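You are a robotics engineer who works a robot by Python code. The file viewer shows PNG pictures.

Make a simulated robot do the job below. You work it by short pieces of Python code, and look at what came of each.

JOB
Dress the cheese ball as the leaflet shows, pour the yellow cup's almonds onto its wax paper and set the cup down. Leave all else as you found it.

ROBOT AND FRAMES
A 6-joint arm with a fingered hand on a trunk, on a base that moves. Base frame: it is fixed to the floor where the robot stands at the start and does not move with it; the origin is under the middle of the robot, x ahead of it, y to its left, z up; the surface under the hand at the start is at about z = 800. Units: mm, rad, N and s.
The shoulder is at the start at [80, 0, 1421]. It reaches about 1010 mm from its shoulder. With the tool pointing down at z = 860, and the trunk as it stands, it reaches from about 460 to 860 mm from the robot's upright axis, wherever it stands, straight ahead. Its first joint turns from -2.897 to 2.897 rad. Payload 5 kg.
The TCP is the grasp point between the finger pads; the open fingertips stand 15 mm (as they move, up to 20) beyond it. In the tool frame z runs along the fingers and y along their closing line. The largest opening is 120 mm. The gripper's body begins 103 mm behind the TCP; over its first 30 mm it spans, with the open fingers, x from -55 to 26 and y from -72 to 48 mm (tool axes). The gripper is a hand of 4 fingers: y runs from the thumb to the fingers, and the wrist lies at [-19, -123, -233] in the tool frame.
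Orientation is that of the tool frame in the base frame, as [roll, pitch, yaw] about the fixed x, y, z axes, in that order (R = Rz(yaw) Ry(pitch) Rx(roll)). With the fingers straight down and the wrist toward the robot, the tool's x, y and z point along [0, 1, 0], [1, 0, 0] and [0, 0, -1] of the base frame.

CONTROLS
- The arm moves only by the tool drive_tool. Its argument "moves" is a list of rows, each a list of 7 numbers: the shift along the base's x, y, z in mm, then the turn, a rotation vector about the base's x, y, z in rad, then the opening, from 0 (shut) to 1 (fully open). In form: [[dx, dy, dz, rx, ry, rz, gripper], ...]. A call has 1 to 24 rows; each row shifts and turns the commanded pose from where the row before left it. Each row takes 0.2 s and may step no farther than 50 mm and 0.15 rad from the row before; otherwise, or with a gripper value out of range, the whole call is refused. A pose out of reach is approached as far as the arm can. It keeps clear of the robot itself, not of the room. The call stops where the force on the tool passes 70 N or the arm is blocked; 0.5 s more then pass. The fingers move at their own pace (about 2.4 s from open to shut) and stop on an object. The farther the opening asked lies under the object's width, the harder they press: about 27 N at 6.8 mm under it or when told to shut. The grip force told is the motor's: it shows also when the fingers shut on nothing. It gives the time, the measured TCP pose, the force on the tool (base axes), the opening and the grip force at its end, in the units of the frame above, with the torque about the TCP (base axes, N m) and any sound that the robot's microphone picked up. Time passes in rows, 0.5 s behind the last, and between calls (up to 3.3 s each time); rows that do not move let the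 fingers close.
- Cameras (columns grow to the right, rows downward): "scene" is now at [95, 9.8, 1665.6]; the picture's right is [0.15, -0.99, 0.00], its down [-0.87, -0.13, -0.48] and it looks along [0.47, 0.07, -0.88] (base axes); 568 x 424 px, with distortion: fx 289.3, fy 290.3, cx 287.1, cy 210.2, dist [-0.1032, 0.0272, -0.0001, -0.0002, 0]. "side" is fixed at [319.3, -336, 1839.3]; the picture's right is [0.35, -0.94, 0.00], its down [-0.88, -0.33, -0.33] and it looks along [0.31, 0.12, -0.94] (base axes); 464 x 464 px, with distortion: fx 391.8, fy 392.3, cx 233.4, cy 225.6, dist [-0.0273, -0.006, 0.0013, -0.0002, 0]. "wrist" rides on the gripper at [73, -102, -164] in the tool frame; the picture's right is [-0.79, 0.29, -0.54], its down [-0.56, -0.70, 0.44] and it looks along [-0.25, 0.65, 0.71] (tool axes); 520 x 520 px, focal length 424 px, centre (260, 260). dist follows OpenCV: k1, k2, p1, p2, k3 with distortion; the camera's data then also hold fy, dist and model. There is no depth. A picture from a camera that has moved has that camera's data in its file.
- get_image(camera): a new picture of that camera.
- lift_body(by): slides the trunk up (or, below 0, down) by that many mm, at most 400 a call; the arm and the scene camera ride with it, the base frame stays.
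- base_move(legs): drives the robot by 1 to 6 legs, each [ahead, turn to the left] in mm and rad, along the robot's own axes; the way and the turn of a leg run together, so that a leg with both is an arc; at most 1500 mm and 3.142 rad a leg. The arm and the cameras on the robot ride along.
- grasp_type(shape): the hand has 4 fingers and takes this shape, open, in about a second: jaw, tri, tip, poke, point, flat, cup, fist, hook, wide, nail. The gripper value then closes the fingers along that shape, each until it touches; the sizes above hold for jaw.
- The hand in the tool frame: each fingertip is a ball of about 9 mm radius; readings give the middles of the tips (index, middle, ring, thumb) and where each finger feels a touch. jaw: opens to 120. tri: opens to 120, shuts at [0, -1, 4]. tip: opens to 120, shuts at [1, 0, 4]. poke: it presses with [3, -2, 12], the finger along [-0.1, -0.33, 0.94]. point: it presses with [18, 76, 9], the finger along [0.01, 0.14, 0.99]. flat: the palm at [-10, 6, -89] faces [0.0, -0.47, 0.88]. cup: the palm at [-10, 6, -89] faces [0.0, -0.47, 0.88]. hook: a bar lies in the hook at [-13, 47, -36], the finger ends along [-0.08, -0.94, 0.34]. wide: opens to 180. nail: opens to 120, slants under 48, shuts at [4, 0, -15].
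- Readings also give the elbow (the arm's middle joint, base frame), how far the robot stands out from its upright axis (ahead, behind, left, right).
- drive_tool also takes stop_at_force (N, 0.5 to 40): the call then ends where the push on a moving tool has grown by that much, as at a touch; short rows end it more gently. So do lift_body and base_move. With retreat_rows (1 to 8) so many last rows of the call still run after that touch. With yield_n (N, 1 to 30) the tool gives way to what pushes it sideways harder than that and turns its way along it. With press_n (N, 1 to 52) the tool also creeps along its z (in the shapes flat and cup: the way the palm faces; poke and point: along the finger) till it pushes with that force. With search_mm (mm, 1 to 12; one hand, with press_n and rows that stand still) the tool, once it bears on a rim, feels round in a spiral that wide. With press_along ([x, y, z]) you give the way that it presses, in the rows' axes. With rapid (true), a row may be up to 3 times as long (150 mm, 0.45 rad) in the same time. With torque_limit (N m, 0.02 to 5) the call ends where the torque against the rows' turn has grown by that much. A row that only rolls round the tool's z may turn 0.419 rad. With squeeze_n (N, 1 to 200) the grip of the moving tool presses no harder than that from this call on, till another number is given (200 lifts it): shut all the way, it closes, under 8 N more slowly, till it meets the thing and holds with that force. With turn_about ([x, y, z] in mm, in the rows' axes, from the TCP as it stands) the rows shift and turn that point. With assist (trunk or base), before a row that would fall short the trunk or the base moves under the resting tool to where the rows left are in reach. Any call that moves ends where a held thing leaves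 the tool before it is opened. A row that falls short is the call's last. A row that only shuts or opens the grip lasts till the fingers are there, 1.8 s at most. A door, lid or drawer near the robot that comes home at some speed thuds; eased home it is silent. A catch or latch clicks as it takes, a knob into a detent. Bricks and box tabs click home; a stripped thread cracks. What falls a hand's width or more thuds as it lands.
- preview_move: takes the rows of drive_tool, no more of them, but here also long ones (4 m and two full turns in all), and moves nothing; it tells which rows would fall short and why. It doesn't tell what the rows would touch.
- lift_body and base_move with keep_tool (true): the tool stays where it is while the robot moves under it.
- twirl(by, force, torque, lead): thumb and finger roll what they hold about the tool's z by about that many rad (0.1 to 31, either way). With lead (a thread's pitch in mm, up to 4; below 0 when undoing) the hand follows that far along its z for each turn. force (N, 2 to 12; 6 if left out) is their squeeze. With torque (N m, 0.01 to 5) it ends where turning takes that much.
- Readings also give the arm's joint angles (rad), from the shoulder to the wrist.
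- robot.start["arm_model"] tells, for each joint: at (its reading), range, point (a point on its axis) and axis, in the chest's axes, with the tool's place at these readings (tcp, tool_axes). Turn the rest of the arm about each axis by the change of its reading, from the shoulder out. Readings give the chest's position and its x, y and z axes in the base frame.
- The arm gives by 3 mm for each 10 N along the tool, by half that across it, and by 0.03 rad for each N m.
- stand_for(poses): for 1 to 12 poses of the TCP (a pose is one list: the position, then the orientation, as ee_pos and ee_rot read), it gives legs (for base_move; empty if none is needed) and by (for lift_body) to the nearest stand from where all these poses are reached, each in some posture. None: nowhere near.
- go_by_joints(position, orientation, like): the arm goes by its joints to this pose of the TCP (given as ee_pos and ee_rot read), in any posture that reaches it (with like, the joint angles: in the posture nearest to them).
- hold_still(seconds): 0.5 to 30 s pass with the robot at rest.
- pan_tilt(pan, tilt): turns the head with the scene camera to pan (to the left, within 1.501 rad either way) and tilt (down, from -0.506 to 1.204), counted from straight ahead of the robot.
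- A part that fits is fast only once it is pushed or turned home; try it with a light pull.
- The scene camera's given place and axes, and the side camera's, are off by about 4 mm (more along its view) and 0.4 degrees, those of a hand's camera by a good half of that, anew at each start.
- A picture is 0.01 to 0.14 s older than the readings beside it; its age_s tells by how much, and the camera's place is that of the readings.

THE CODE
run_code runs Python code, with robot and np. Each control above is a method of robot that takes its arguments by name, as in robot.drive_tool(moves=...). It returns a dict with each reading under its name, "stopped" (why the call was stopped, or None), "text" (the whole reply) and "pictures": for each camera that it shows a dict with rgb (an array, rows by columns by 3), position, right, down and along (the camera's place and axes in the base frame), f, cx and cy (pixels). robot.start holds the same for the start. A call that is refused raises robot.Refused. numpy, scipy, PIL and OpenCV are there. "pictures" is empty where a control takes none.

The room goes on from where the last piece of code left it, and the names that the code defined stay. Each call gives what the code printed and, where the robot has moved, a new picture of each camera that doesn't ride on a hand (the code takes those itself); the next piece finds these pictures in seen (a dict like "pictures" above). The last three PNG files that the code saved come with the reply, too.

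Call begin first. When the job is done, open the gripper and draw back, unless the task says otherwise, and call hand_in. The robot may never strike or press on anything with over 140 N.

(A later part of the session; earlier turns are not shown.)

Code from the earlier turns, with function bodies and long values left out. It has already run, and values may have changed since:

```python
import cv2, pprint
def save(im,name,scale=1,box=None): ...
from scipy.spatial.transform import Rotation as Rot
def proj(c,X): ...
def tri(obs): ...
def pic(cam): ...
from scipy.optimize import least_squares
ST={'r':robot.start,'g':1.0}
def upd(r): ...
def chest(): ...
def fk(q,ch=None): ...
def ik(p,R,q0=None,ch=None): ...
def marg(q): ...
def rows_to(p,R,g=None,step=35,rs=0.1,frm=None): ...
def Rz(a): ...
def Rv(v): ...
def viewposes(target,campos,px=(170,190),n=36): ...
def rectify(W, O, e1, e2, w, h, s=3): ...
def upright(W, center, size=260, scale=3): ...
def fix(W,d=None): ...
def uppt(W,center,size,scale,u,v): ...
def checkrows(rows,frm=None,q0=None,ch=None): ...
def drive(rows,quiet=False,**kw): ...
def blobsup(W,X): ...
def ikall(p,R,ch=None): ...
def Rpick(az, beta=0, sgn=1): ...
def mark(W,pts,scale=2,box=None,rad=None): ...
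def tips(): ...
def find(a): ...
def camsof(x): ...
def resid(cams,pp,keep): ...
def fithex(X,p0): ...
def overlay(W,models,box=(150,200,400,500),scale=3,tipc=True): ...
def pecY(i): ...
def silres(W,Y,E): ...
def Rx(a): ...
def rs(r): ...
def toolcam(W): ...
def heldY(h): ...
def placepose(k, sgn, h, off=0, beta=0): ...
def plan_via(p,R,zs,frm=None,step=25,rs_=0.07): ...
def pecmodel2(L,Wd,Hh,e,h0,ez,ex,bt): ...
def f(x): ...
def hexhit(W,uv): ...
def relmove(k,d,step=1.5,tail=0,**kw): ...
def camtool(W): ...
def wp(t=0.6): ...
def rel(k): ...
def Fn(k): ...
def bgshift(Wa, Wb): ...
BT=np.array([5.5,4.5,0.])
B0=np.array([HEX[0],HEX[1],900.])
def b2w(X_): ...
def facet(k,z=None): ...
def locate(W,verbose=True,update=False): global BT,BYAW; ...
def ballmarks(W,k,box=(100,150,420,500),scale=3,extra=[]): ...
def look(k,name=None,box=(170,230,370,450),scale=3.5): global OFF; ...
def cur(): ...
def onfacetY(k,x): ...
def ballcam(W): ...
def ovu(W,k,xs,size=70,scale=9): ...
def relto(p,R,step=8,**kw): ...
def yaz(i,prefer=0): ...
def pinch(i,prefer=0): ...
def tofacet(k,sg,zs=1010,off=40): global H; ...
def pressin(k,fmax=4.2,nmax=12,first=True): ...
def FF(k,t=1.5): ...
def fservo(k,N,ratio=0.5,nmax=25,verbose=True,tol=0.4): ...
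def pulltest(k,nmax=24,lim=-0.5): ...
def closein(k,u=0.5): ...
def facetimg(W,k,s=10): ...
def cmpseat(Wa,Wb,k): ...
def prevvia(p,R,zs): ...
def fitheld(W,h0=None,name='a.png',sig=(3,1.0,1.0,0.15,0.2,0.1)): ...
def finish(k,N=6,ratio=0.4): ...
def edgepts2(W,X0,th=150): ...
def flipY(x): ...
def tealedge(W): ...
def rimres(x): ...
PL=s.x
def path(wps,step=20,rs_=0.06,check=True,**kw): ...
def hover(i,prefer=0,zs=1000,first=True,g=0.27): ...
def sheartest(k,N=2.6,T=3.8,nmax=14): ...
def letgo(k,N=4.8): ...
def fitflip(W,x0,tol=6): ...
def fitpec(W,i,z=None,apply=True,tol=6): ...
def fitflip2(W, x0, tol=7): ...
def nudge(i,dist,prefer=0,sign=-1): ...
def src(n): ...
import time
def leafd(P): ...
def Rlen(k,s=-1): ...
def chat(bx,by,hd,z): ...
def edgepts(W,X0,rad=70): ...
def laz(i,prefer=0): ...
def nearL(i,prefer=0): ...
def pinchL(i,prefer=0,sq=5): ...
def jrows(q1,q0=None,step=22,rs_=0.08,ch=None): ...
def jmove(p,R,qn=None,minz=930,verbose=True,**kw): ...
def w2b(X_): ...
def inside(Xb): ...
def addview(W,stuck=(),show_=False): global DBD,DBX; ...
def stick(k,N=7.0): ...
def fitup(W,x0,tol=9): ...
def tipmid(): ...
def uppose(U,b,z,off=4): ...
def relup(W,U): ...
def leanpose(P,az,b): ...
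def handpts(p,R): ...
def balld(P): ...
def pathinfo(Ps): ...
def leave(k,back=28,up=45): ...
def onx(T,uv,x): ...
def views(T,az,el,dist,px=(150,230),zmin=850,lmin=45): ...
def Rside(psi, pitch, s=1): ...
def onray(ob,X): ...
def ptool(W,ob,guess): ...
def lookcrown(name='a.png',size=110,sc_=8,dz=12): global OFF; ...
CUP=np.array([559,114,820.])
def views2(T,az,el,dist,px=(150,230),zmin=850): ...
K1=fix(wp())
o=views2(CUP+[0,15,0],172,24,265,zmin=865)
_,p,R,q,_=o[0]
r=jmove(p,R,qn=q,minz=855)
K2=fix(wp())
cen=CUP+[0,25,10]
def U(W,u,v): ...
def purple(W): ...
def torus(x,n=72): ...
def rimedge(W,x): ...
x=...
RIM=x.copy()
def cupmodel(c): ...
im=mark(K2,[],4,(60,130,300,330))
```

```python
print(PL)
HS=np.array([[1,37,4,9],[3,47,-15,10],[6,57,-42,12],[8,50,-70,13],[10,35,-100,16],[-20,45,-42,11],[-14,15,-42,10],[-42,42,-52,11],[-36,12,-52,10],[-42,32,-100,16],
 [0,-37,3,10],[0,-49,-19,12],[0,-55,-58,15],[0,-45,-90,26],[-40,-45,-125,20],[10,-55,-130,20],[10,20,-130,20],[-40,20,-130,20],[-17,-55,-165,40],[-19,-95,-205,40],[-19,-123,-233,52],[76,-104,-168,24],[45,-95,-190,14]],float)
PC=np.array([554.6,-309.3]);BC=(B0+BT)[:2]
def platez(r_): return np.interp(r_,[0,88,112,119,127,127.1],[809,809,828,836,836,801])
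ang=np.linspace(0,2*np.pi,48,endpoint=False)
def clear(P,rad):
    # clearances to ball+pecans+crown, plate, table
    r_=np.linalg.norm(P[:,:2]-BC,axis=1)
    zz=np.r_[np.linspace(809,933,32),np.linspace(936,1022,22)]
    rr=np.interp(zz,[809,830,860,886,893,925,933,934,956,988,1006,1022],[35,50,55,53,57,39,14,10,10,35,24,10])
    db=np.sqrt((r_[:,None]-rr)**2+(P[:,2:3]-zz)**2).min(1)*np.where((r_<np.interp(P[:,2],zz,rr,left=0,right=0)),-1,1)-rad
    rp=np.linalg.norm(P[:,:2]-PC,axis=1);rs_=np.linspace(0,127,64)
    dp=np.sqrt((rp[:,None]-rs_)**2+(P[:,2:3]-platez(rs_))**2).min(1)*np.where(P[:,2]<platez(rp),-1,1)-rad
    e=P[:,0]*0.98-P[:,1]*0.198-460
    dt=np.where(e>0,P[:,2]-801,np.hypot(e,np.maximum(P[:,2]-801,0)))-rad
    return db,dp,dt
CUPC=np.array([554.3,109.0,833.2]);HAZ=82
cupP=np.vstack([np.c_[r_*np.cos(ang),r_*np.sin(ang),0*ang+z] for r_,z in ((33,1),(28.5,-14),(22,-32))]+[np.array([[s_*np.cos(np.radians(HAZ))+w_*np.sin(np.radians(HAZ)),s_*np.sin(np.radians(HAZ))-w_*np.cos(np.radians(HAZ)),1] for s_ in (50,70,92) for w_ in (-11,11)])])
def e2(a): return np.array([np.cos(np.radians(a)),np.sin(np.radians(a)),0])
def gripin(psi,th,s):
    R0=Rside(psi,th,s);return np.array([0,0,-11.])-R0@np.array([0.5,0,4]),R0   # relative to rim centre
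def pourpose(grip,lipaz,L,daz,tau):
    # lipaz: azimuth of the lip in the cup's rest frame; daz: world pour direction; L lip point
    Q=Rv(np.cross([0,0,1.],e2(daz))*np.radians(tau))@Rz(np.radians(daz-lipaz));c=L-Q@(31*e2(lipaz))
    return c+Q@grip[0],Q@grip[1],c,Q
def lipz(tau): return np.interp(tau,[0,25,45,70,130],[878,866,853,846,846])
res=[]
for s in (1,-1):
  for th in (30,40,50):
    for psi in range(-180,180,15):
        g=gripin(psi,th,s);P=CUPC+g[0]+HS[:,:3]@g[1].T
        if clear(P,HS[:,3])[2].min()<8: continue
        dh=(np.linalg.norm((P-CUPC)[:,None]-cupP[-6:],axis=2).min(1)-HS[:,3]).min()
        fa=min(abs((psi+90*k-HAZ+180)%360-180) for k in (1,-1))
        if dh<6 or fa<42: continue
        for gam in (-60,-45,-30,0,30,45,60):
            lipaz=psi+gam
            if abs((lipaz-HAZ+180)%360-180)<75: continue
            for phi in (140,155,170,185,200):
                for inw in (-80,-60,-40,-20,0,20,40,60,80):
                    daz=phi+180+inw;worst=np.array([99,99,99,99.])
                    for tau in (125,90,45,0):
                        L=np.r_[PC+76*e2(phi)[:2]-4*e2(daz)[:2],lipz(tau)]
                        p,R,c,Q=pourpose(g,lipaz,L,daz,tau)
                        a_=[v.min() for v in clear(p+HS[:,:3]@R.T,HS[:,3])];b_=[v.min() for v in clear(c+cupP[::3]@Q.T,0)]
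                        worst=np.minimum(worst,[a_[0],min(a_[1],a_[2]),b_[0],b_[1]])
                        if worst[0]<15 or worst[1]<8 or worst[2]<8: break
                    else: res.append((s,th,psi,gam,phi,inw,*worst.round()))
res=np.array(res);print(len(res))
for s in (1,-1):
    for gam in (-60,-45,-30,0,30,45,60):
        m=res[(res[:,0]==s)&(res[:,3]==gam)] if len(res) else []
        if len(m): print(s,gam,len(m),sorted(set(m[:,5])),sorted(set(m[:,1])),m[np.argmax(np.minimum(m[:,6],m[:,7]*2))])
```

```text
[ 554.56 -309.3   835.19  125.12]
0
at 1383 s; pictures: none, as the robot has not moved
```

```python
res=[]
for s in (1,-1):
  for th in (30,40,50):
    for psi in range(-180,180,15):
        g=gripin(psi,th,s);P=CUPC+g[0]+HS[:,:3]@g[1].T
        if clear(P,HS[:,3])[2].min()<6: continue
        dh=(np.linalg.norm((P-CUPC)[:,None]-cupP[-6:],axis=2).min(1)-HS[:,3]).min()
        fa=min(abs((psi+90*k-HAZ+180)%360-180) for k in (1,-1))
        if dh<5 or fa<42: continue
        for gam in (-60,-45,-30,0,30,45,60):
            lipaz=psi+gam
            if abs((lipaz-HAZ+180)%360-180)<75: continue
            for phi in (150,170,190):
                for inw in (-60,-45,-30,-15,0,15,30,45,60):
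                    daz=phi+180+inw;worst=np.array([99,99,99,99.])
                    for tau in (115,85,45,0):
                        L=np.r_[PC+86*e2(phi)[:2]-4*e2(daz)[:2],lipz(tau)+4]
                        p,R,c,Q=pourpose(g,lipaz,L,daz,tau)
                        a_=[v.min() for v in clear(p+HS[:,:3]@R.T,HS[:,3])];b_=[v.min() for v in clear(c+cupP[::3]@Q.T,0)]
                        worst=np.minimum(worst,[a_[0],min(a_[1],a_[2]),b_[0],b_[1]])
                        if worst.min()<0: break
                    else: res.append((s,th,psi,gam,phi,inw,*worst.round()))
res=np.array(res);print(len(res))
for s in (1,-1):
    for gam in (-60,-45,-30,0,30,45,60):
        m=res[(res[:,0]==s)&(res[:,3]==gam)] if len(res) else []
        if len(m): print(s,gam,len(m),sorted(set(m[:,2].astype(int).tolist())),m[np.argsort(-np.minimum(np.minimum(m[:,6],m[:,7]*1.5),m[:,8]*1.3))[:2]].astype(int).tolist())
```

```text
186
1 -60 13 [-120, -105, -90, -75, 60] [[1, 30, -120, -60, 150, -60, 20, 0, 11, 8], [1, 30, -120, -60, 150, -45, 12, 0, 12, 6]]
1 -45 30 [-135, -120, -105, -90, -75, -60, 45] [[1, 30, -120, -45, 150, -60, 12, 8, 11, 8], [1, 30, -120, -45, 170, -60, 13, 8, 12, 8]]
1 -30 8 [-120, -105, -90, -75] [[1, 30, -120, -30, 150, -60, 6, 13, 12, 8], [1, 30, -105, -30, 150, -60, 6, 13, 11, 8]]
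1 30 24 [-120, -105, -90, -75] [[1, 30, -120, 30, 170, 60, 2, 11, 12, 8], [1, 30, -120, 30, 190, 60, 2, 11, 11, 8]]
1 45 63 [-135, -120, -105, -90, -75, -60, 120] [[1, 30, -120, 45, 190, 30, 9, 8, 16, 5], [1, 30, -105, 45, 190, 30, 9, 8, 16, 5]]
1 60 18 [-120, -105, -90, -75, 105, 120] [[1, 30, -120, 60, 150, 15, 4, 2, 22, 5], [1, 30, -120, 60, 170, 15, 8, 2, 22, 5]]
-1 -60 4 [-75, -60, 45, 60] [[-1, 40, -75, -60, 150, -15, 2, 1, 20, 5], [-1, 40, -60, -60, 150, -15, 2, 1, 20, 5]]
-1 -45 26 [-75, -60, 45] [[-1, 40, -75, -45, 170, -60, 12, 8, 12, 8], [-1, 40, -60, -45, 170, -60, 12, 8, 13, 8]]
at 1383 s; pictures: none, as the robot has not moved
```

```python
HS2=HS.copy();HS2[0,1]=16;HS2[1,1]=28;HS2[2,1]=44;HS2[3,1]=45;HS2[10,1]=-18;HS2[11,1]=-32;HS2[12,1]=-44
def griph(th,s,sn=54):
    R0=Rside(HAZ+180,th,s);return sn*e2(HAZ)+[0,0,0.5]-R0@np.array([1,-1.5,4.5]),R0
res=[]
for s in (1,-1):
  for th in (25,35,45,60,75,90):
        g=griph(th,s);P=CUPC+g[0]+HS2[:,:3]@g[1].T
        if clear(P,HS2[:,3])[2].min()<6: print('table',s,th);continue
        for gam in (-120,-105,-90,-75,-60,-45,45,60,75,90,105,120):
            lipaz=HAZ+180+gam
            for phi in (150,170,190):
                for inw in (-45,-30,-15,0,15,30,45):
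                    daz=phi+180+inw;worst=np.array([99,99,99,99.])
                    for tau in (115,85,45,0):
                        L=np.r_[PC+86*e2(phi)[:2]-4*e2(daz)[:2],lipz(tau)+4]
                        p,R,c,Q=pourpose(g,lipaz,L,daz,tau)
                        a_=[v.min() for v in clear(p+HS2[:,:3]@R.T,HS2[:,3])];b_=[v.min() for v in clear(c+cupP[::3]@Q.T,0)]
                        worst=np.minimum(worst,[a_[0],min(a_[1],a_[2]),b_[0],b_[1]])
                        if worst.min()<0: break
                    else: res.append((s,th,gam,phi,inw,*worst.round()))
res=np.array(res);print(len(res))
for s in (1,-1):
  for th in (25,35,45,60,75,90):
        m=res[(res[:,0]==s)&(res[:,1]==th)]
        if len(m): print(s,th,len(m),m[np.argsort(-np.minimum(np.minimum(m[:,5],m[:,6]*1.5),m[:,7]*2))[:3]].astype(int).tolist())
```

```text
277
1 25 43 [[1, 25, 45, 150, 30, 36, 33, 17, 5], [1, 25, 45, 170, 30, 39, 33, 17, 5], [1, 25, -45, 170, -30, 33, 52, 18, 5]]
1 35 33 [[1, 35, 45, 170, 30, 37, 23, 17, 5], [1, 35, 45, 150, 30, 33, 23, 17, 5], [1, 35, 45, 190, 30, 39, 23, 16, 5]]
1 45 24 [[1, 45, -45, 150, -45, 36, 27, 12, 6], [1, 45, 45, 190, 45, 49, 16, 13, 7], [1, 45, 45, 170, 45, 47, 16, 14, 7]]
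1 60 8 [[1, 60, 45, 190, 15, 9, 5, 21, 5], [1, 60, 45, 170, 15, 4, 5, 23, 5], [1, 60, 45, 170, 45, 41, 2, 14, 7]]
-1 25 61 [[-1, 25, -60, 150, -15, 38, 27, 20, 5], [-1, 25, -60, 170, -15, 37, 27, 22, 5], [-1, 25, -60, 170, -30, 48, 34, 18, 6]]
-1 35 46 [[-1, 35, -60, 170, -30, 48, 27, 18, 6], [-1, 35, -45, 190, -30, 36, 46, 18, 5], [-1, 35, -45, 170, -30, 39, 46, 18, 5]]
-1 45 31 [[-1, 45, -45, 170, -30, 35, 39, 18, 5], [-1, 45, -45, 150, -30, 38, 39, 16, 5], [-1, 45, -45, 190, -30, 32, 39, 18, 5]]
-1 60 22 [[-1, 60, -45, 150, -30, 32, 26, 16, 5], [-1, 60, -45, 170, -30, 29, 26, 18, 5], [-1, 60, -45, 170, -45, 44, 33, 13, 6]]
-1 75 9 [[-1, 75, -45, 150, -45, 34, 14, 12, 6], [-1, 75, -45, 170, -45, 35, 14, 13, 6], [-1, 75, -45, 190, -45, 31, 14, 13, 6]]
at 1383 s; pictures: none, as the robot has not moved
```

```python
def lipz(tau): return np.interp(tau,[0,25,45,70,130],[888,876,861,852,850])
def pourseq(g,gam,phi,inw,taus,rl=86):
    daz=phi+180+inw
    return [pourpose(g,HAZ+180+gam,np.r_[PC+rl*e2(phi)[:2]-4*e2(daz)[:2],lipz(t)],daz,t) for t in taus]
def seqik(seq,ch):
    best=None
    for q in ikall(seq[0][0],seq[0][1],ch):
        mm=marg(q);ex=(ch[1].T@(fk(q,ch)[2][3]-ch[0]));ex=ex[0] if abs(ex[1])<200 else 999;q0=q;sg=abs(q[5]);ok=True
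        for P in seq[1:]:
            q,e=ik(P[0],P[1],q,ch)
            if e>0.5: ok=False;break
            mm=min(mm,marg(q));sg=min(sg,abs(q[5]));v=ch[1].T@(fk(q,ch)[2][3]-ch[0]);ex=min(ex,v[0] if abs(v[1])<200 else 999)
        if ok and (best is None or mm>best[0]): best=(round(mm,2),round(sg,2),round(ex),q0.round(2).tolist(),q.round(2).tolist())
    return best
for s,th,gam,inw in ((-1,45,-45,-30),(-1,60,-45,-35),(1,35,45,30)):
    g=griph(th,s);print('---',s,th,gam)
    for base in ((0,0,0),(60,120,-0.2),(90,250,-0.2)):
        for z in (1420,1520):
            ch=chat(*base,z)
            pk=seqik([(CUPC+g[0]+[0,0,d],g[1]) for d in (0,60)],ch)
            po=seqik(pourseq(g,gam,170,inw,range(0,126,18)),ch)
            print(base,z,'pick',pk and pk[:4],'pour',po)
```

```text
--- -1 45 -45
(0, 0, 0) 1420 pick None pour None
(0, 0, 0) 1520 pick None pour None
(60, 120, -0.2) 1420 pick None pour None
(60, 120, -0.2) 1520 pick None pour None
(90, 250, -0.2) 1420 pick None pour None
(90, 250, -0.2) 1520 pick None pour None
--- -1 60 -45
(0, 0, 0) 1420 pick None pour None
(0, 0, 0) 1520 pick None pour None
(60, 120, -0.2) 1420 pick None pour None
(60, 120, -0.2) 1520 pick None pour None
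(90, 250, -0.2) 1420 pick None pour None
(90, 250, -0.2) 1520 pick None pour None
--- 1 35 45
(0, 0, 0) 1420 pick (0.27, np.float64(1.65), 217, [-0.75, 0.4, 0.0, 1.06, -1.08, -1.65, 0.56]) pour None
(0, 0, 0) 1520 pick (0.17, np.float64(1.38), 233, [-0.75, 0.69, 0.0, 0.21, 2.03, 1.38, -2.07]) pour (0.04, np.float64(1.54), 75, [1.29, -0.11, 0.0, 1.59, 1.09, -1.55, -2.84], [0.24, 0.7, 0.0, 0.5, -0.46, -1.85, -1.73])
(60, 120, -0.2) 1420 pick (0.3, np.float64(1.63), 129, [-0.86, 0.09, 0.0, 1.5, -1.1, -1.63, 0.41]) pour None
(60, 120, -0.2) 1520 pick (0.43, np.float64(1.48), 134, [-0.86, 0.16, 0.0, 1.11, -1.1, -1.48, 0.69]) pour (0.04, np.float64(1.7), 104, [1.29, 0.12, 0.0, 1.32, 1.07, -1.72, -2.96], [0.24, 0.58, 0.0, 0.72, -0.58, -1.85, -1.96])
(90, 250, -0.2) 1420 pick (0.51, np.float64(1.41), 66, [-0.6, -0.14, 0.0, 1.75, -1.08, -1.41, 0.27]) pour (0.03, np.float64(1.85), 140, [1.37, 0.44, 0.0, 1.16, 1.08, -1.85, -2.85], [0.45, 0.65, 0.0, 0.9, -0.72, -1.92, -2.29])
(90, 250, -0.2) 1520 pick (0.65, np.float64(1.28), 70, [-0.6, -0.08, 0.0, 1.39, -1.14, -1.28, 0.54]) pour None
at 1383 s; pictures: none, as the robot has not moved
```

```python
g=griph(45,-1)
ch=chat(0,0,0,1480)
for t,P in zip((0,40,80,120),pourseq(g,-45,170,-30,(0,40,80,120))):
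    print(t,P[0].round(),(P[0]+P[1]@[-19,-123,-233]).round(),[q.round(2).tolist() for q in ikall(P[0],P[1],ch)])
for base in ((90,250,-0.2),(110,400,-0.2),(130,500,-0.2),(150,600,-0.5)):
    for th in (35,45,60):
        g=griph(th,-1)
        print(base,th,[(z,(seqik([(CUPC+g[0]+[0,0,d],g[1]) for d in (0,60)],chat(*base,z)) or [None])[:4]) for z in (1440,1540)])
```

```text
0 [ 386. -278.  891.] [ 197. -171. 1042.] [[0.97, -0.42, 0.0, 1.96, -2.79, 0.61, -2.54], [0.97, -0.42, 0.0, 1.96, 0.35, -0.61, 0.6]]
40 [ 400. -290.  913.] [ 324. -278. 1165.] [[0.85, 0.0, 0.0, 1.95, 0.01, -1.68, 0.9]]
80 [ 433. -318.  922.] [ 493. -420. 1158.] []
120 [ 469. -348.  910.] [ 626. -531. 1019.] []
(90, 250, -0.2) 35 [(1440, [None]), (1540, [None])]
(90, 250, -0.2) 45 [(1440, [None]), (1540, [None])]
(90, 250, -0.2) 60 [(1440, [None]), (1540, [None])]
(110, 400, -0.2) 35 [(1440, [None]), (1540, [None])]
(110, 400, -0.2) 45 [(1440, [None]), (1540, [None])]
(110, 400, -0.2) 60 [(1440, [None]), (1540, [None])]
(130, 500, -0.2) 35 [(1440, [None]), (1540, [None])]
(130, 500, -0.2) 45 [(1440, [None]), (1540, [None])]
(130, 500, -0.2) 60 [(1440, [None]), (1540, (0.07, np.float64(1.71), 281, [0.19, 0.54, 0.0, 0.58, 2.57, 1.71, 0.02]))]
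(150, 600, -0.5) 35 [(1440, (0.06, np.float64(1.81), 279, [-0.09, 0.49, 0.0, 0.76, 2.19, 1.81, 0.12])), (1540, [None])]
(150, 600, -0.5) 45 [(1440, (0.02, np.float64(1.85), 281, [-0.05, 0.46, 0.0, 0.91, 2.29, 1.85, -0.07])), (1540, [None])]
(150, 600, -0.5) 60 [(1440, [None]), (1540, [None])]
at 1383 s; pictures: none, as the robot has not moved
```

```python
import itertools
t0=time.time();cand=[]
for th in (15,25,35):
    g=griph(th,1);P=CUPC+g[0]+HS2[:,:3]@g[1].T;print(th,'table clr',clear(P,HS2[:,3])[2].min().round())
    for gam in (-90,-75,-60,-45,45,60,75,90):
        for phi in (150,175,200):
            for inw in (-45,-30,-15,0,15,30,45):
                worst=np.array([99,99,99,99.])
                for p,R,c,Q in pourseq(g,gam,phi,inw,(120,90,60,30,0)):
                    a_=[v.min() for v in clear(p+HS2[:,:3]@R.T,HS2[:,3])];b_=[v.min() for v in clear(c+cupP[::3]@Q.T,0)]
                    worst=np.minimum(worst,[a_[0],min(a_[1],a_[2]),b_[0],b_[1]])
                    if worst[0]<20 or worst[1]<14 or worst[2]<10: break
                else: cand.append((th,gam,phi,inw,*worst.round().astype(int).tolist()))
print(len(cand))
def seqik2(seq,ch):
    best=None
    for q0 in ([0.8,0.1,0,1.5,1.0,-1.2,-2.2],[0.8,0.1,0,1.5,-2.1,1.2,0.9],[0.4,0.1,0,1.5,-1.0,-1.0,0]):
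        q,e=ik(seq[0][0],seq[0][1],q0,ch)
        if e>0.5: continue
        mm=marg(q);q0=q;sg=abs(q[5]);ok=True;ex=999
        for P in seq:
            q,e=ik(P[0],P[1],q,ch)
            if e>0.5: ok=False;break
            mm=min(mm,marg(q));sg=min(sg,abs(q[5]));v=ch[1].T@(fk(q,ch)[2][3]-ch[0]);ex=min(ex,np.hypot(v[0],v[1]))
        if ok and (best is None or mm>best[0]): best=(round(mm,2),round(float(sg),2),round(ex),q0.round(2).tolist(),q.round(2).tolist())
    return best
out=[]
for c_ in cand:
    if time.time()-t0>100: print('cut');break
    g=griph(c_[0],1);seq=pourseq(g,*c_[1:4],range(0,121,24))
    b=seqik2(seq,chat(0,0,0,1480))
    if b: out.append((b,c_))
out.sort(key=lambda o:-min(o[0][0],0.5)-0.002*min(o[1][5],35))
for o in out[:25]: print(o)
```

```text
15 table clr 24.0
25 table clr 24.0
35 table clr 24.0
51
((0.19, 0.38, 36, [0.7, -0.49, 0.0, 1.89, 1.05, -0.38, -2.44], [-0.0, 0.57, 0.0, 0.55, -0.81, -1.82, -1.53]), (25, 75, 150, 45, 59, 17, 11, 12))
((0.17, 0.28, 20, [0.66, -0.5, 0.0, 1.78, -1.32, 0.28, -0.16], [-0.02, 0.38, 0.0, 0.95, -0.83, -1.84, -1.78]), (15, 75, 150, 45, 59, 22, 11, 12))
((0.12, 1.13, 43, [1.29, -0.22, 0.0, 1.7, 1.24, -1.36, -2.88], [-0.0, 0.1, 0.0, 1.28, -1.02, -1.64, -1.99]), (25, 75, 175, 45, 62, 17, 12, 12))
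((0.08, 0.24, 33, [0.62, -0.51, 0.0, 1.79, -1.23, 0.24, -0.24], [0.14, 0.78, 0.0, 0.39, -0.49, -1.83, -1.58]), (15, 60, 150, 30, 39, 21, 14, 12))
((0.07, 0.97, 49, [1.07, -0.42, 0.0, 1.85, 1.25, -0.97, -2.8], [0.08, 0.67, 0.0, 0.51, -0.62, -1.89, -1.65]), (25, 60, 150, 45, 50, 23, 10, 12))
((0.03, 1.84, 143, [1.32, 0.18, 0.0, 1.37, 1.07, -1.85, -2.91], [0.2, 0.66, 0.0, 0.54, -0.73, -1.89, -1.96]), (35, 45, 200, 15, 20, 19, 15, 12))
((0.02, 1.52, 69, [1.36, -0.04, 0.0, 1.54, 1.22, -1.67, -2.98], [0.06, 0.22, 0.0, 1.26, -0.87, -1.83, -2.17]), (25, 60, 175, 45, 54, 23, 11, 12))
((0.0, 1.89, 130, [1.3, 0.15, 0.0, 1.41, 1.06, -1.91, -2.94], [0.12, 0.5, 0.0, 0.83, -0.77, -1.98, -2.06]), (35, 45, 175, 45, 45, 22, 11, 12))
at 1383 s; pictures: none, as the robot has not moved
```

```python
t0=time.time();cand=[]
for th in (15,25,35):
    g=griph(th,1)
    for gam in (-75,-60,-45,-30,60,75,90):
        for phi in (90,105,120,135):
            for inw in (-45,-30,-15,0,15,30,45):
                worst=np.array([99,99,99,99.])
                for p,R,c,Q in pourseq(g,gam,phi,inw,(120,90,60,30,0),rl=87):
                    a_=[v.min() for v in clear(p+HS2[:,:3]@R.T,HS2[:,3])];b_=[v.min() for v in clear(c+cupP[::3]@Q.T,0)]
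                    worst=np.minimum(worst,[a_[0],min(a_[1],a_[2]),b_[0],b_[1]])
                    if worst[0]<20 or worst[1]<14 or worst[2]<7: break
                else: cand.append((th,gam,phi,inw,*worst.round().astype(int).tolist()))
print(len(cand))
out=[]
for c_ in cand:
    if time.time()-t0>150: print('cut');break
    g=griph(c_[0],1);seq=pourseq(g,*c_[1:4],range(0,121,24),rl=87)
    b=seqik2(seq,chat(0,0,0,1480))
    if b: out.append((b,c_))
out.sort(key=lambda o:-min(o[0][0],0.4)-0.004*min(o[1][5],35)-0.01*o[1][6]-0.5*min(o[0][1],0.4))
for o in out[:25]: print(o)
```

```text
50
((0.48, 1.12, 74, [1.01, -0.37, 0.0, 1.71, -1.69, 1.12, -0.0], [1.26, 0.15, 0.0, 0.84, -1.28, 1.53, 1.62]), (15, -60, 135, -45, 57, 40, 10, 12))
((0.53, 1.02, 71, [0.9, -0.37, 0.0, 1.71, -1.67, 1.02, 0.01], [1.2, 0.13, 0.0, 0.87, -1.24, 1.48, 1.61]), (15, -60, 120, -30, 45, 36, 9, 11))
((0.58, 0.92, 68, [0.8, -0.35, 0.0, 1.7, -1.66, 0.92, 0.03], [1.14, 0.13, 0.0, 0.87, -1.21, 1.43, 1.6]), (15, -60, 105, -15, 33, 36, 8, 11))
((0.57, 0.41, 70, [0.54, -0.46, 0.0, 1.76, -1.47, 0.41, -0.04], [1.19, 0.13, 0.0, 1.1, -1.52, 1.44, 1.93]), (15, -45, 120, -30, 37, 54, 8, 12))
((0.36, 1.05, 71, [0.94, -0.38, 0.0, 1.71, -1.68, 1.05, 0.0], [1.16, 0.4, 0.0, 0.7, -1.61, 1.65, 1.8]), (15, -45, 120, -15, 27, 54, 12, 12))
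((0.52, 0.53, 72, [0.66, -0.47, 0.0, 1.77, -1.51, 0.53, -0.03], [1.24, 0.15, 0.0, 1.07, -1.54, 1.49, 1.92]), (15, -45, 135, -45, 48, 54, 8, 12))
((0.43, 0.49, 67, [0.56, -0.45, 0.0, 1.87, 1.11, -0.49, -2.53], [1.19, 0.28, 0.0, 0.79, 1.67, -1.58, -1.27]), (25, -45, 120, -30, 37, 51, 8, 12))
((0.58, 0.48, 71, [0.54, -0.43, 0.0, 1.86, -2.06, 0.48, 0.65], [1.16, 0.05, 0.0, 0.87, -1.05, 1.43, 1.55]), (25, -60, 120, -45, 56, 37, 7, 12))
((0.72, 0.39, 72, [0.52, -0.44, 0.0, 1.75, -1.48, 0.39, -0.02], [1.14, -0.09, 0.0, 1.13, -1.06, 1.22, 1.54]), (15, -60, 120, -45, 56, 40, 7, 12))
((0.38, 0.59, 71, [0.67, -0.46, 0.0, 1.88, -1.96, 0.59, 0.51], [1.24, 0.3, 0.0, 0.76, -1.49, 1.63, 1.86]), (25, -45, 135, -45, 48, 52, 8, 12))
((0.62, 0.31, 67, [0.44, -0.42, 0.0, 1.74, -1.46, 0.31, -0.03], [1.13, 0.13, 0.0, 1.1, -1.51, 1.39, 1.92]), (15, -45, 105, -15, 26, 54, 9, 12))
((0.32, 1.16, 73, [1.05, -0.38, 0.0, 1.71, -1.7, 1.16, -0.01], [1.2, 0.43, 0.0, 0.65, -1.63, 1.69, 1.78]), (15, -45, 135, -30, 38, 54, 11, 12))
((0.31, 0.57, 69, [0.7, -0.49, 0.0, 1.77, -1.51, 0.57, -0.04], [1.14, 0.46, 0.0, 0.81, -1.84, 1.7, 1.99]), (15, -30, 135, -30, 26, 61, 10, 12))
((0.43, 0.27, 55, [0.17, -0.42, 0.0, 1.86, -0.69, -0.27, -0.56], [1.14, 0.32, 0.0, 0.93, 1.45, -1.58, -1.01]), (25, -30, 120, -30, 21, 60, 7, 12))
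((0.3, 0.44, 63, [0.35, -0.43, 0.0, 1.96, 0.09, -0.44, -1.27], [1.18, 0.55, 0.0, 0.4, 1.47, -1.71, -1.2]), (35, -30, 135, -45, 32, 59, 9, 12))
((0.38, 0.21, 63, [0.26, -0.46, 0.0, 1.88, -0.42, -0.21, -0.85], [1.19, 0.34, 0.0, 0.9, 1.43, -1.62, -1.03]), (25, -30, 135, -45, 38, 59, 9, 12))
((0.29, 1.04, 71, [0.88, -0.36, 0.0, 1.81, -1.9, 1.04, 0.34], [1.19, 0.4, 0.0, 0.33, -1.25, 1.7, 1.45]), (25, -60, 120, -30, 45, 33, 9, 11))
((0.31, 0.67, 66, [0.57, -0.39, 0.0, 1.93, 0.79, -0.67, -2.1], [1.16, 0.31, 0.0, 0.35, 2.08, -1.7, -1.72]), (35, -60, 120, -45, 56, 33, 7, 12))
((0.36, 0.2, 67, [0.19, -0.46, 0.0, 1.76, 1.27, 0.2, -2.64], [1.19, 0.22, 0.0, 1.18, 1.36, -1.53, -0.98]), (15, -30, 135, -45, 38, 59, 9, 12))
((0.28, 0.95, 65, [0.78, -0.34, 0.0, 1.8, -1.92, 0.95, 0.38], [1.13, 0.4, 0.0, 0.32, -1.21, 1.67, 1.44]), (25, -60, 105, -15, 33, 32, 8, 11))
((0.22, 0.28, 52, [0.1, -0.42, 0.0, 1.74, 1.44, 0.28, -2.78], [1.14, 0.2, 0.0, 1.2, 1.37, -1.48, -0.96]), (15, -30, 120, -30, 27, 61, 7, 12))
at 1383 s; pictures: none, as the robot has not moved
```

```python
for th,gam,phi,inw in ((20,-55,135,-35),(20,-50,125,-25),(20,-60,150,-40)):
    g=griph(th,1);seq=pourseq(g,gam,phi,inw,range(0,121,20),rl=88)
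    worst=np.array([99,99,99,99.])
    for p,R,c,Q in seq:
        a_=[v.min() for v in clear(p+HS2[:,:3]@R.T,HS2[:,3])];b_=[v.min() for v in clear(c+cupP@Q.T,0)]
        worst=np.minimum(worst,[a_[0],min(a_[1],a_[2]),b_[0],b_[1]])
    print('---',th,gam,phi,inw,worst.round())
    for base in ((-100,0,0),(-150,0,0),(-150,-80,0),(-200,0,0)):
        for z in (1340,1420):
            ch=chat(*base,z)
            pk=seqik([(CUPC+g[0]+[0,0,d],g[1]) for d in (0,60)],ch)
            print(base,z,'pick',pk and (pk[0],pk[3]),'pour',seqik2(seq,ch))
```

```text
--- 20 -55 135 -35 [48. 41. 10. 10.]
(-100, 0, 0) 1340 pick (0.31, [-0.68, 0.84, 0.0, 0.34, -1.26, -1.59, 0.62]) pour (0.52, 1.15, 58, [0.78, -0.2, 0.0, 2.04, -2.02, 1.15, 0.67], [1.04, 0.3, 0.0, 1.12, -1.36, 1.46, 2.11])
(-100, 0, 0) 1420 pick None pour (0.47, 1.06, 57, [0.78, -0.21, 0.0, 1.82, -1.91, 1.06, 0.43], [1.04, 0.43, 0.0, 0.65, -1.33, 1.53, 1.78])
(-150, 0, 0) 1340 pick None pour (0.61, 1.06, 77, [0.68, -0.1, 0.0, 1.96, -2.08, 1.06, 0.73], [0.96, 0.39, 0.0, 0.99, -1.33, 1.39, 2.04])
(-150, 0, 0) 1420 pick None pour (0.17, 0.96, 74, [0.68, -0.11, 0.0, 1.73, -1.95, 0.96, 0.48], [0.96, 0.66, 0.0, 0.21, -1.28, 1.52, 1.55])
(-150, -80, 0) 1340 pick None pour (0.51, 0.88, 43, [0.46, -0.21, 0.0, 2.06, 0.93, -0.88, -2.28], [0.85, 0.2, 0.0, 1.26, 1.81, -1.27, -1.03])
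(-150, -80, 0) 1420 pick None pour (0.66, 0.76, 41, [0.46, -0.22, 0.0, 1.83, -2.02, 0.76, 0.58], [0.85, 0.29, 0.0, 0.88, -1.26, 1.35, 1.82])
(-200, 0, 0) 1340 pick None pour (0.67, 0.99, 112, [0.59, -0.01, 0.0, 1.86, -2.13, 0.99, 0.77], [0.88, 0.5, 0.0, 0.81, -1.3, 1.34, 1.95])
(-200, 0, 0) 1420 pick None pour None
--- 20 -50 125 -25 [38. 46. 11. 10.]
(-100, 0, 0) 1340 pick (0.31, [-0.68, 0.84, 0.0, 0.34, -1.26, -1.59, 0.62]) pour (0.49, 0.97, 49, [0.66, -0.23, 0.0, 2.07, 1.01, -0.97, -2.36], [1.01, 0.32, 0.0, 1.15, 1.7, -1.45, -0.95])
(-100, 0, 0) 1420 pick None pour (0.52, 0.86, 49, [0.66, -0.24, 0.0, 1.85, -1.97, 0.86, 0.51], [1.01, 0.43, 0.0, 0.74, -1.41, 1.49, 1.88])
(-150, 0, 0) 1340 pick None pour (0.58, 0.9, 69, [0.56, -0.13, 0.0, 1.98, 0.94, -0.9, -2.29], [0.93, 0.41, 0.0, 1.02, 1.72, -1.37, -1.01])
(-150, 0, 0) 1420 pick None pour (0.44, 0.78, 65, [0.56, -0.14, 0.0, 1.76, -2.02, 0.78, 0.58], [0.93, 0.58, 0.0, 0.47, -1.36, 1.44, 1.75])
(-150, -80, 0) 1340 pick None pour (0.5, 0.73, 37, [0.33, -0.21, 0.0, 2.06, 0.73, -0.73, -2.09], [0.82, 0.23, 0.0, 1.29, 1.71, -1.26, -0.94])
(-150, -80, 0) 1420 pick None pour (0.69, 0.57, 35, [0.33, -0.22, 0.0, 1.83, -2.17, 0.57, 0.76], [0.82, 0.3, 0.0, 0.94, -1.35, 1.31, 1.92])
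(-200, 0, 0) 1340 pick None pour (0.69, 0.84, 107, [0.49, -0.02, 0.0, 1.87, 0.88, -0.84, -2.24], [0.86, 0.52, 0.0, 0.83, 1.75, -1.32, -1.1])
(-200, 0, 0) 1420 pick None pour None
--- 20 -60 150 -40 [54. 37. 12. 11.]
(-100, 0, 0) 1340 pick (0.31, [-0.68, 0.84, 0.0, 0.34, -1.26, -1.59, 0.62]) pour (0.3, 1.57, 97, [0.99, -0.03, 0.0, 1.88, 1.28, -1.57, -2.64], [1.07, 0.51, 0.0, 0.71, 1.82, -1.67, -1.21])
(-100, 0, 0) 1420 pick None pour None
(-150, 0, 0) 1340 pick None pour (0.37, 1.47, 123, [0.89, 0.04, 0.0, 1.8, 1.25, -1.47, -2.61], [0.99, 0.67, 0.0, 0.42, 1.83, -1.64, -1.36])
(-150, 0, 0) 1420 pick None pour None
(-150, -80, 0) 1340 pick None pour (0.48, 1.34, 79, [0.73, -0.1, 0.0, 1.95, -1.94, 1.34, 0.59], [0.9, 0.36, 0.0, 0.96, -1.28, 1.5, 1.99])
(-150, -80, 0) 1420 pick None pour None
(-200, 0, 0) 1340 pick None pour None
(-200, 0, 0) 1420 pick None pour None
at 1383 s; pictures: none, as the robot has not moved
```

```python
p,R=cur()
r=path([(p+[0,0,60],R)],step=20);rs(r)
TH=20;GAM=-55;PHI=138;INW=-35
G=griph(TH,1,46);pick=CUPC+G[0];Rp=G[1]
q,e=ik(pick+[0,0,290],Rp,[-0.8,0.4,0,1.6,-1.1,-1.7,0]);print(q,e)
Rm=Rside(-70,35)
r=jmove(np.array([600,150,1150.]),Rm,minz=900);rs(r);print(r['joint angles'])
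r=upd(robot.base_move(legs=[[-85,0]]));print(r['robot x, y, heading'],r['ee_pos'],r['stopped'],chest()[0])
assert cur()[0][2]>1140
r=upd(robot.lift_body(by=-180));print(chest()[0],r['ee_pos'],r['stopped'])
seq=pourseq(G,GAM,PHI,INW,range(0,121,20),rl=88)
mid=[(np.array([540,40,960.]),Rside(-75,TH)),(np.array([490,-90,950.]),Rside(-40,TH)),(np.array([450,-190,930.]),Rside(-10,TH))]
wps=[(pick+[0,0,70],Rp),(pick,Rp),(pick+[0,0,90],Rp)]+mid+[(s_[0],s_[1]) for s_ in seq]
def longrows(wps):
    frm=cur();rows=[]
    for p,R in wps:
        rows.append([*map(float,np.array(p)-frm[0]),*map(float,Rot.from_matrix(R@frm[1].T).as_rotvec()),ST['g']]);frm=(np.array(p),R)
    return rows
print(robot.preview_move(moves=longrows(wps))['text'])
frm=cur();q=np.array(ST['r']['joint angles'])
for p,R in wps:
    rows=rows_to(p,R,step=15,rs=0.06,frm=frm);e,m,q,ez=checkrows(rows,frm,q);frm=(np.array(p),R);print(np.round(p),round(e,1),round(m,2),q.round(2),round(ez))
```

```text
pos [522.5, 141.4, 976.4] F [-1.0, -0.2, 1.1] None open 28.3 gf 0.1 tips [1.0, 23.3, 5.2] [0.6, -24.6, 3.1] touch None None 
[-0.8   0.46  0.    1.46 -1.38 -1.89 -0.06] 3.843773305300523e-13
q [-0.7   0.28  0.    1.97 -0.96 -1.59 -0.38]
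n 13 min z 944.0 leaf 522.0 ball 396.0 tcp [[523.0, 141.0, 976.0], [542.0, 144.0, 1005.0], [558.0, 146.0, 1034.0], [572.0, 147.0, 1063.0], [583.0, 148.0, 1092.0], [593.0, 149.0, 1121.0], [600.0, 150.0, 1150.0]]
  pos [601.0, 151.5, 1149.9] F [0.2, 1.1, 0.1] None open 28.3 gf 0.0 tips [1.0, 23.3, 5.2] [0.6, -24.6, 3.1] touch None None 
[-0.7, 0.29, 0.0, 1.962, -0.958, -1.587, -0.375]
[-79.9, 1.0, -0.012] [521.2, 151.5, 1148.8] None [ -76.9   -0.2 1495.1]
[ -81.8    0.7 1314.6] [516.6, 152.3, 971.7] None
every row is in reach
fingertips at the last pose, as now bent (base frame): [[474.0, -290.0, 916.0], [424.0, -334.0, 907.0], [425.0, -354.0, 893.0], [442.0, -279.0, 881.0]]
[563. 158. 906.] 0.0 0.26 [-0.7   0.62  0.    1.06 -1.31 -1.74  0.15] 939
[563. 158. 836.] 0.0 0.28 [-0.7   0.65  0.    0.8  -1.28 -1.68  0.38] 915
[563. 158. 926.] 0.0 0.25 [-0.7   0.62  0.    1.12 -1.32 -1.76  0.09] 930
[540.  40. 960.] 0.0 0.29 [-0.54  0.18  0.    1.91 -1.12 -1.37 -0.41] 921
[490. -90. 950.] 0.0 0.23 [ 0.17 -0.24  0.    2.34  0.22 -0.82 -1.55] 906
[ 450. -190.  930.] 0.0 0.23 [ 0.88 -0.02  0.    2.06  1.24 -1.54 -2.42] 906
[ 436. -196.  891.] 0.0 0.47 [ 0.86 -0.17  0.    2.1   1.16 -1.3  -2.46] 906
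[ 437. -201.  902.] 0.0 0.48 [ 0.91 -0.07  0.    2.04  1.25 -1.43 -2.12] 906
[ 439. -212.  906.] 0.0 0.51 [ 0.96  0.02  0.    1.92  1.36 -1.5  -1.83] 906
[ 443. -228.  910.] 0.0 0.47 [ 1.    0.11  0.    1.76  1.47 -1.54 -1.58] 909
[ 448. -248.  912.] 0.0 0.46 [ 1.02  0.19  0.    1.57  1.58 -1.55 -1.35] 905
[ 452. -269.  910.] 0.0 0.46 [ 1.04  0.26  0.    1.37  1.68 -1.54 -1.14] 899
[ 457. -288.  902.] 0.0 0.47 [ 1.05  0.31  0.    1.17  1.77 -1.52 -0.96] 871
at 1391 s; pictures: scene, side
```

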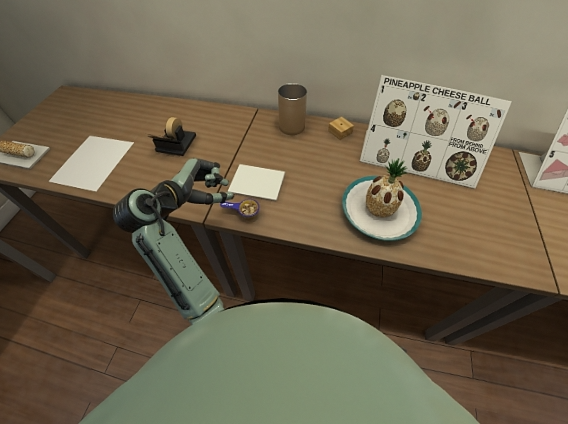

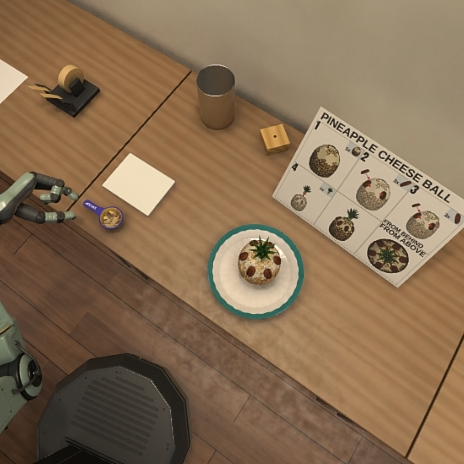

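```python
r=drive([[0,0,0,0,0,0,0.34]],True)
r=path([(pick+[0,0,80],Rp),(pick+[0,0,28],Rp)],step=15,rs_=0.07);rs(r)
HN=np.array([[33,13],[52,8],[80,11],[88,8],[91.5,0],[88,-8],[80,-11],[52,-8],[33,-13]],float)
def handle(c,haz,z): return np.array([c[0],c[1],z])+HN[:,:1]*e2(haz)+HN[:,1:]*e2(haz-90)
def cupov(W,c=None,haz=None,Q=None,box=(60,200,420,520),s=3):
    c=CUPC if c is None else c;haz=HAZ if haz is None else haz
    im=mark(W,tips()[[0,3]],s,box,9)
    Cs=[C_-np.r_[CUPC[:2],CUPC[2]] for C_ in cupmodel(CUPC)]+[handle([0,0],haz,1.6)]
    for C_ in Cs:
        X_=c+(C_ if Q is None else C_@Q.T)
        cv2.polylines(im,[np.round((proj(W,X_)-box[:2]+0.5)*s-0.5).astype(np.int32)],True,(0,255,0),1)
    return im
K3=fix(wp());save(cupov(K3),'a.png')
```

```text
pos [563.4, 154.4, 863.3] F [-0.5, -0.3, -0.1] None open 38.7 gf 0.1 tips [-0.2, 28.9, 4.7] [0.7, -31.5, 3.2] touch None None
at 1396 s; pictures: scene, side, a.png
```

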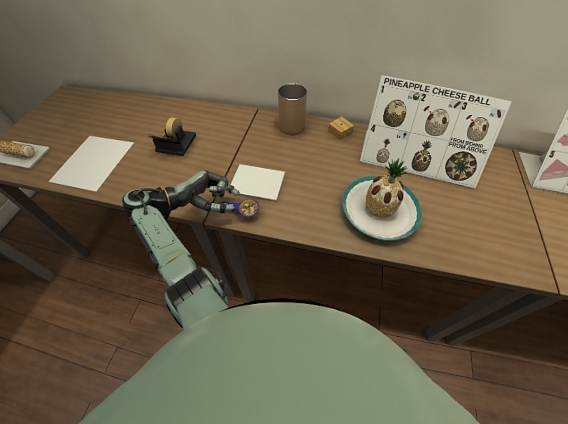

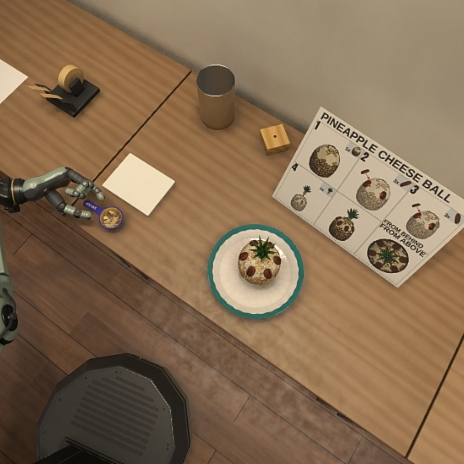

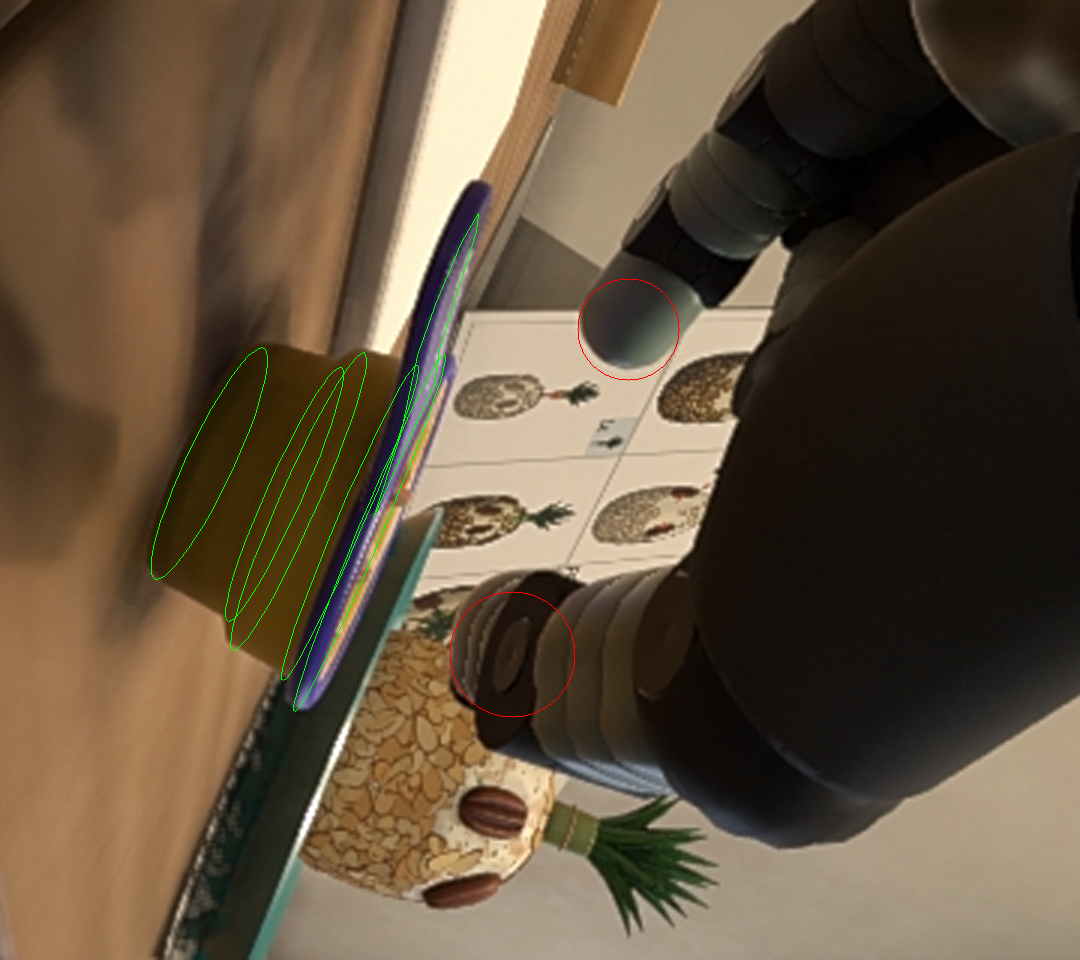

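```python
HAZ=81.2;CUPC=np.array([554.6,109.3,833.2])
G=griph(TH,1,47);pick=CUPC+G[0];Rp=G[1]
r=relto(pick+[0,0,1],Rp,step=4,stop_at_force=2);rs(r)
K4=fix(wp());save(cupov(K4),'a.png');rs(ST['r'])
cen=CUPC+47*e2(HAZ);save(upright(K4,cen,110,9),'b.png')
save(pic('side')['rgb'],'c.png',8,(40,160,150,250))
print(K4['tool'][0]+K4['tool'][1]@tipmid()-cen)
```

```text
pos [561.5, 158.2, 835.8] F [1.1, 0.0, -0.5] None open 38.7 gf 0.0 tips [-0.2, 28.9, 4.7] [0.7, -31.5, 3.2] touch None None 
  pos [561.7, 158.1, 835.8] F [0.2, -0.2, 0.3] [0.5, 0.22, 0.37] open 38.7 gf 0.1 tips [-0.2, 28.9, 4.7] [0.7, -31.5, 3.2] touch None None 
[-1.6  -0.28  2.84]
at 1398 s; pictures: scene, side, a.png, b.png, c.png
```

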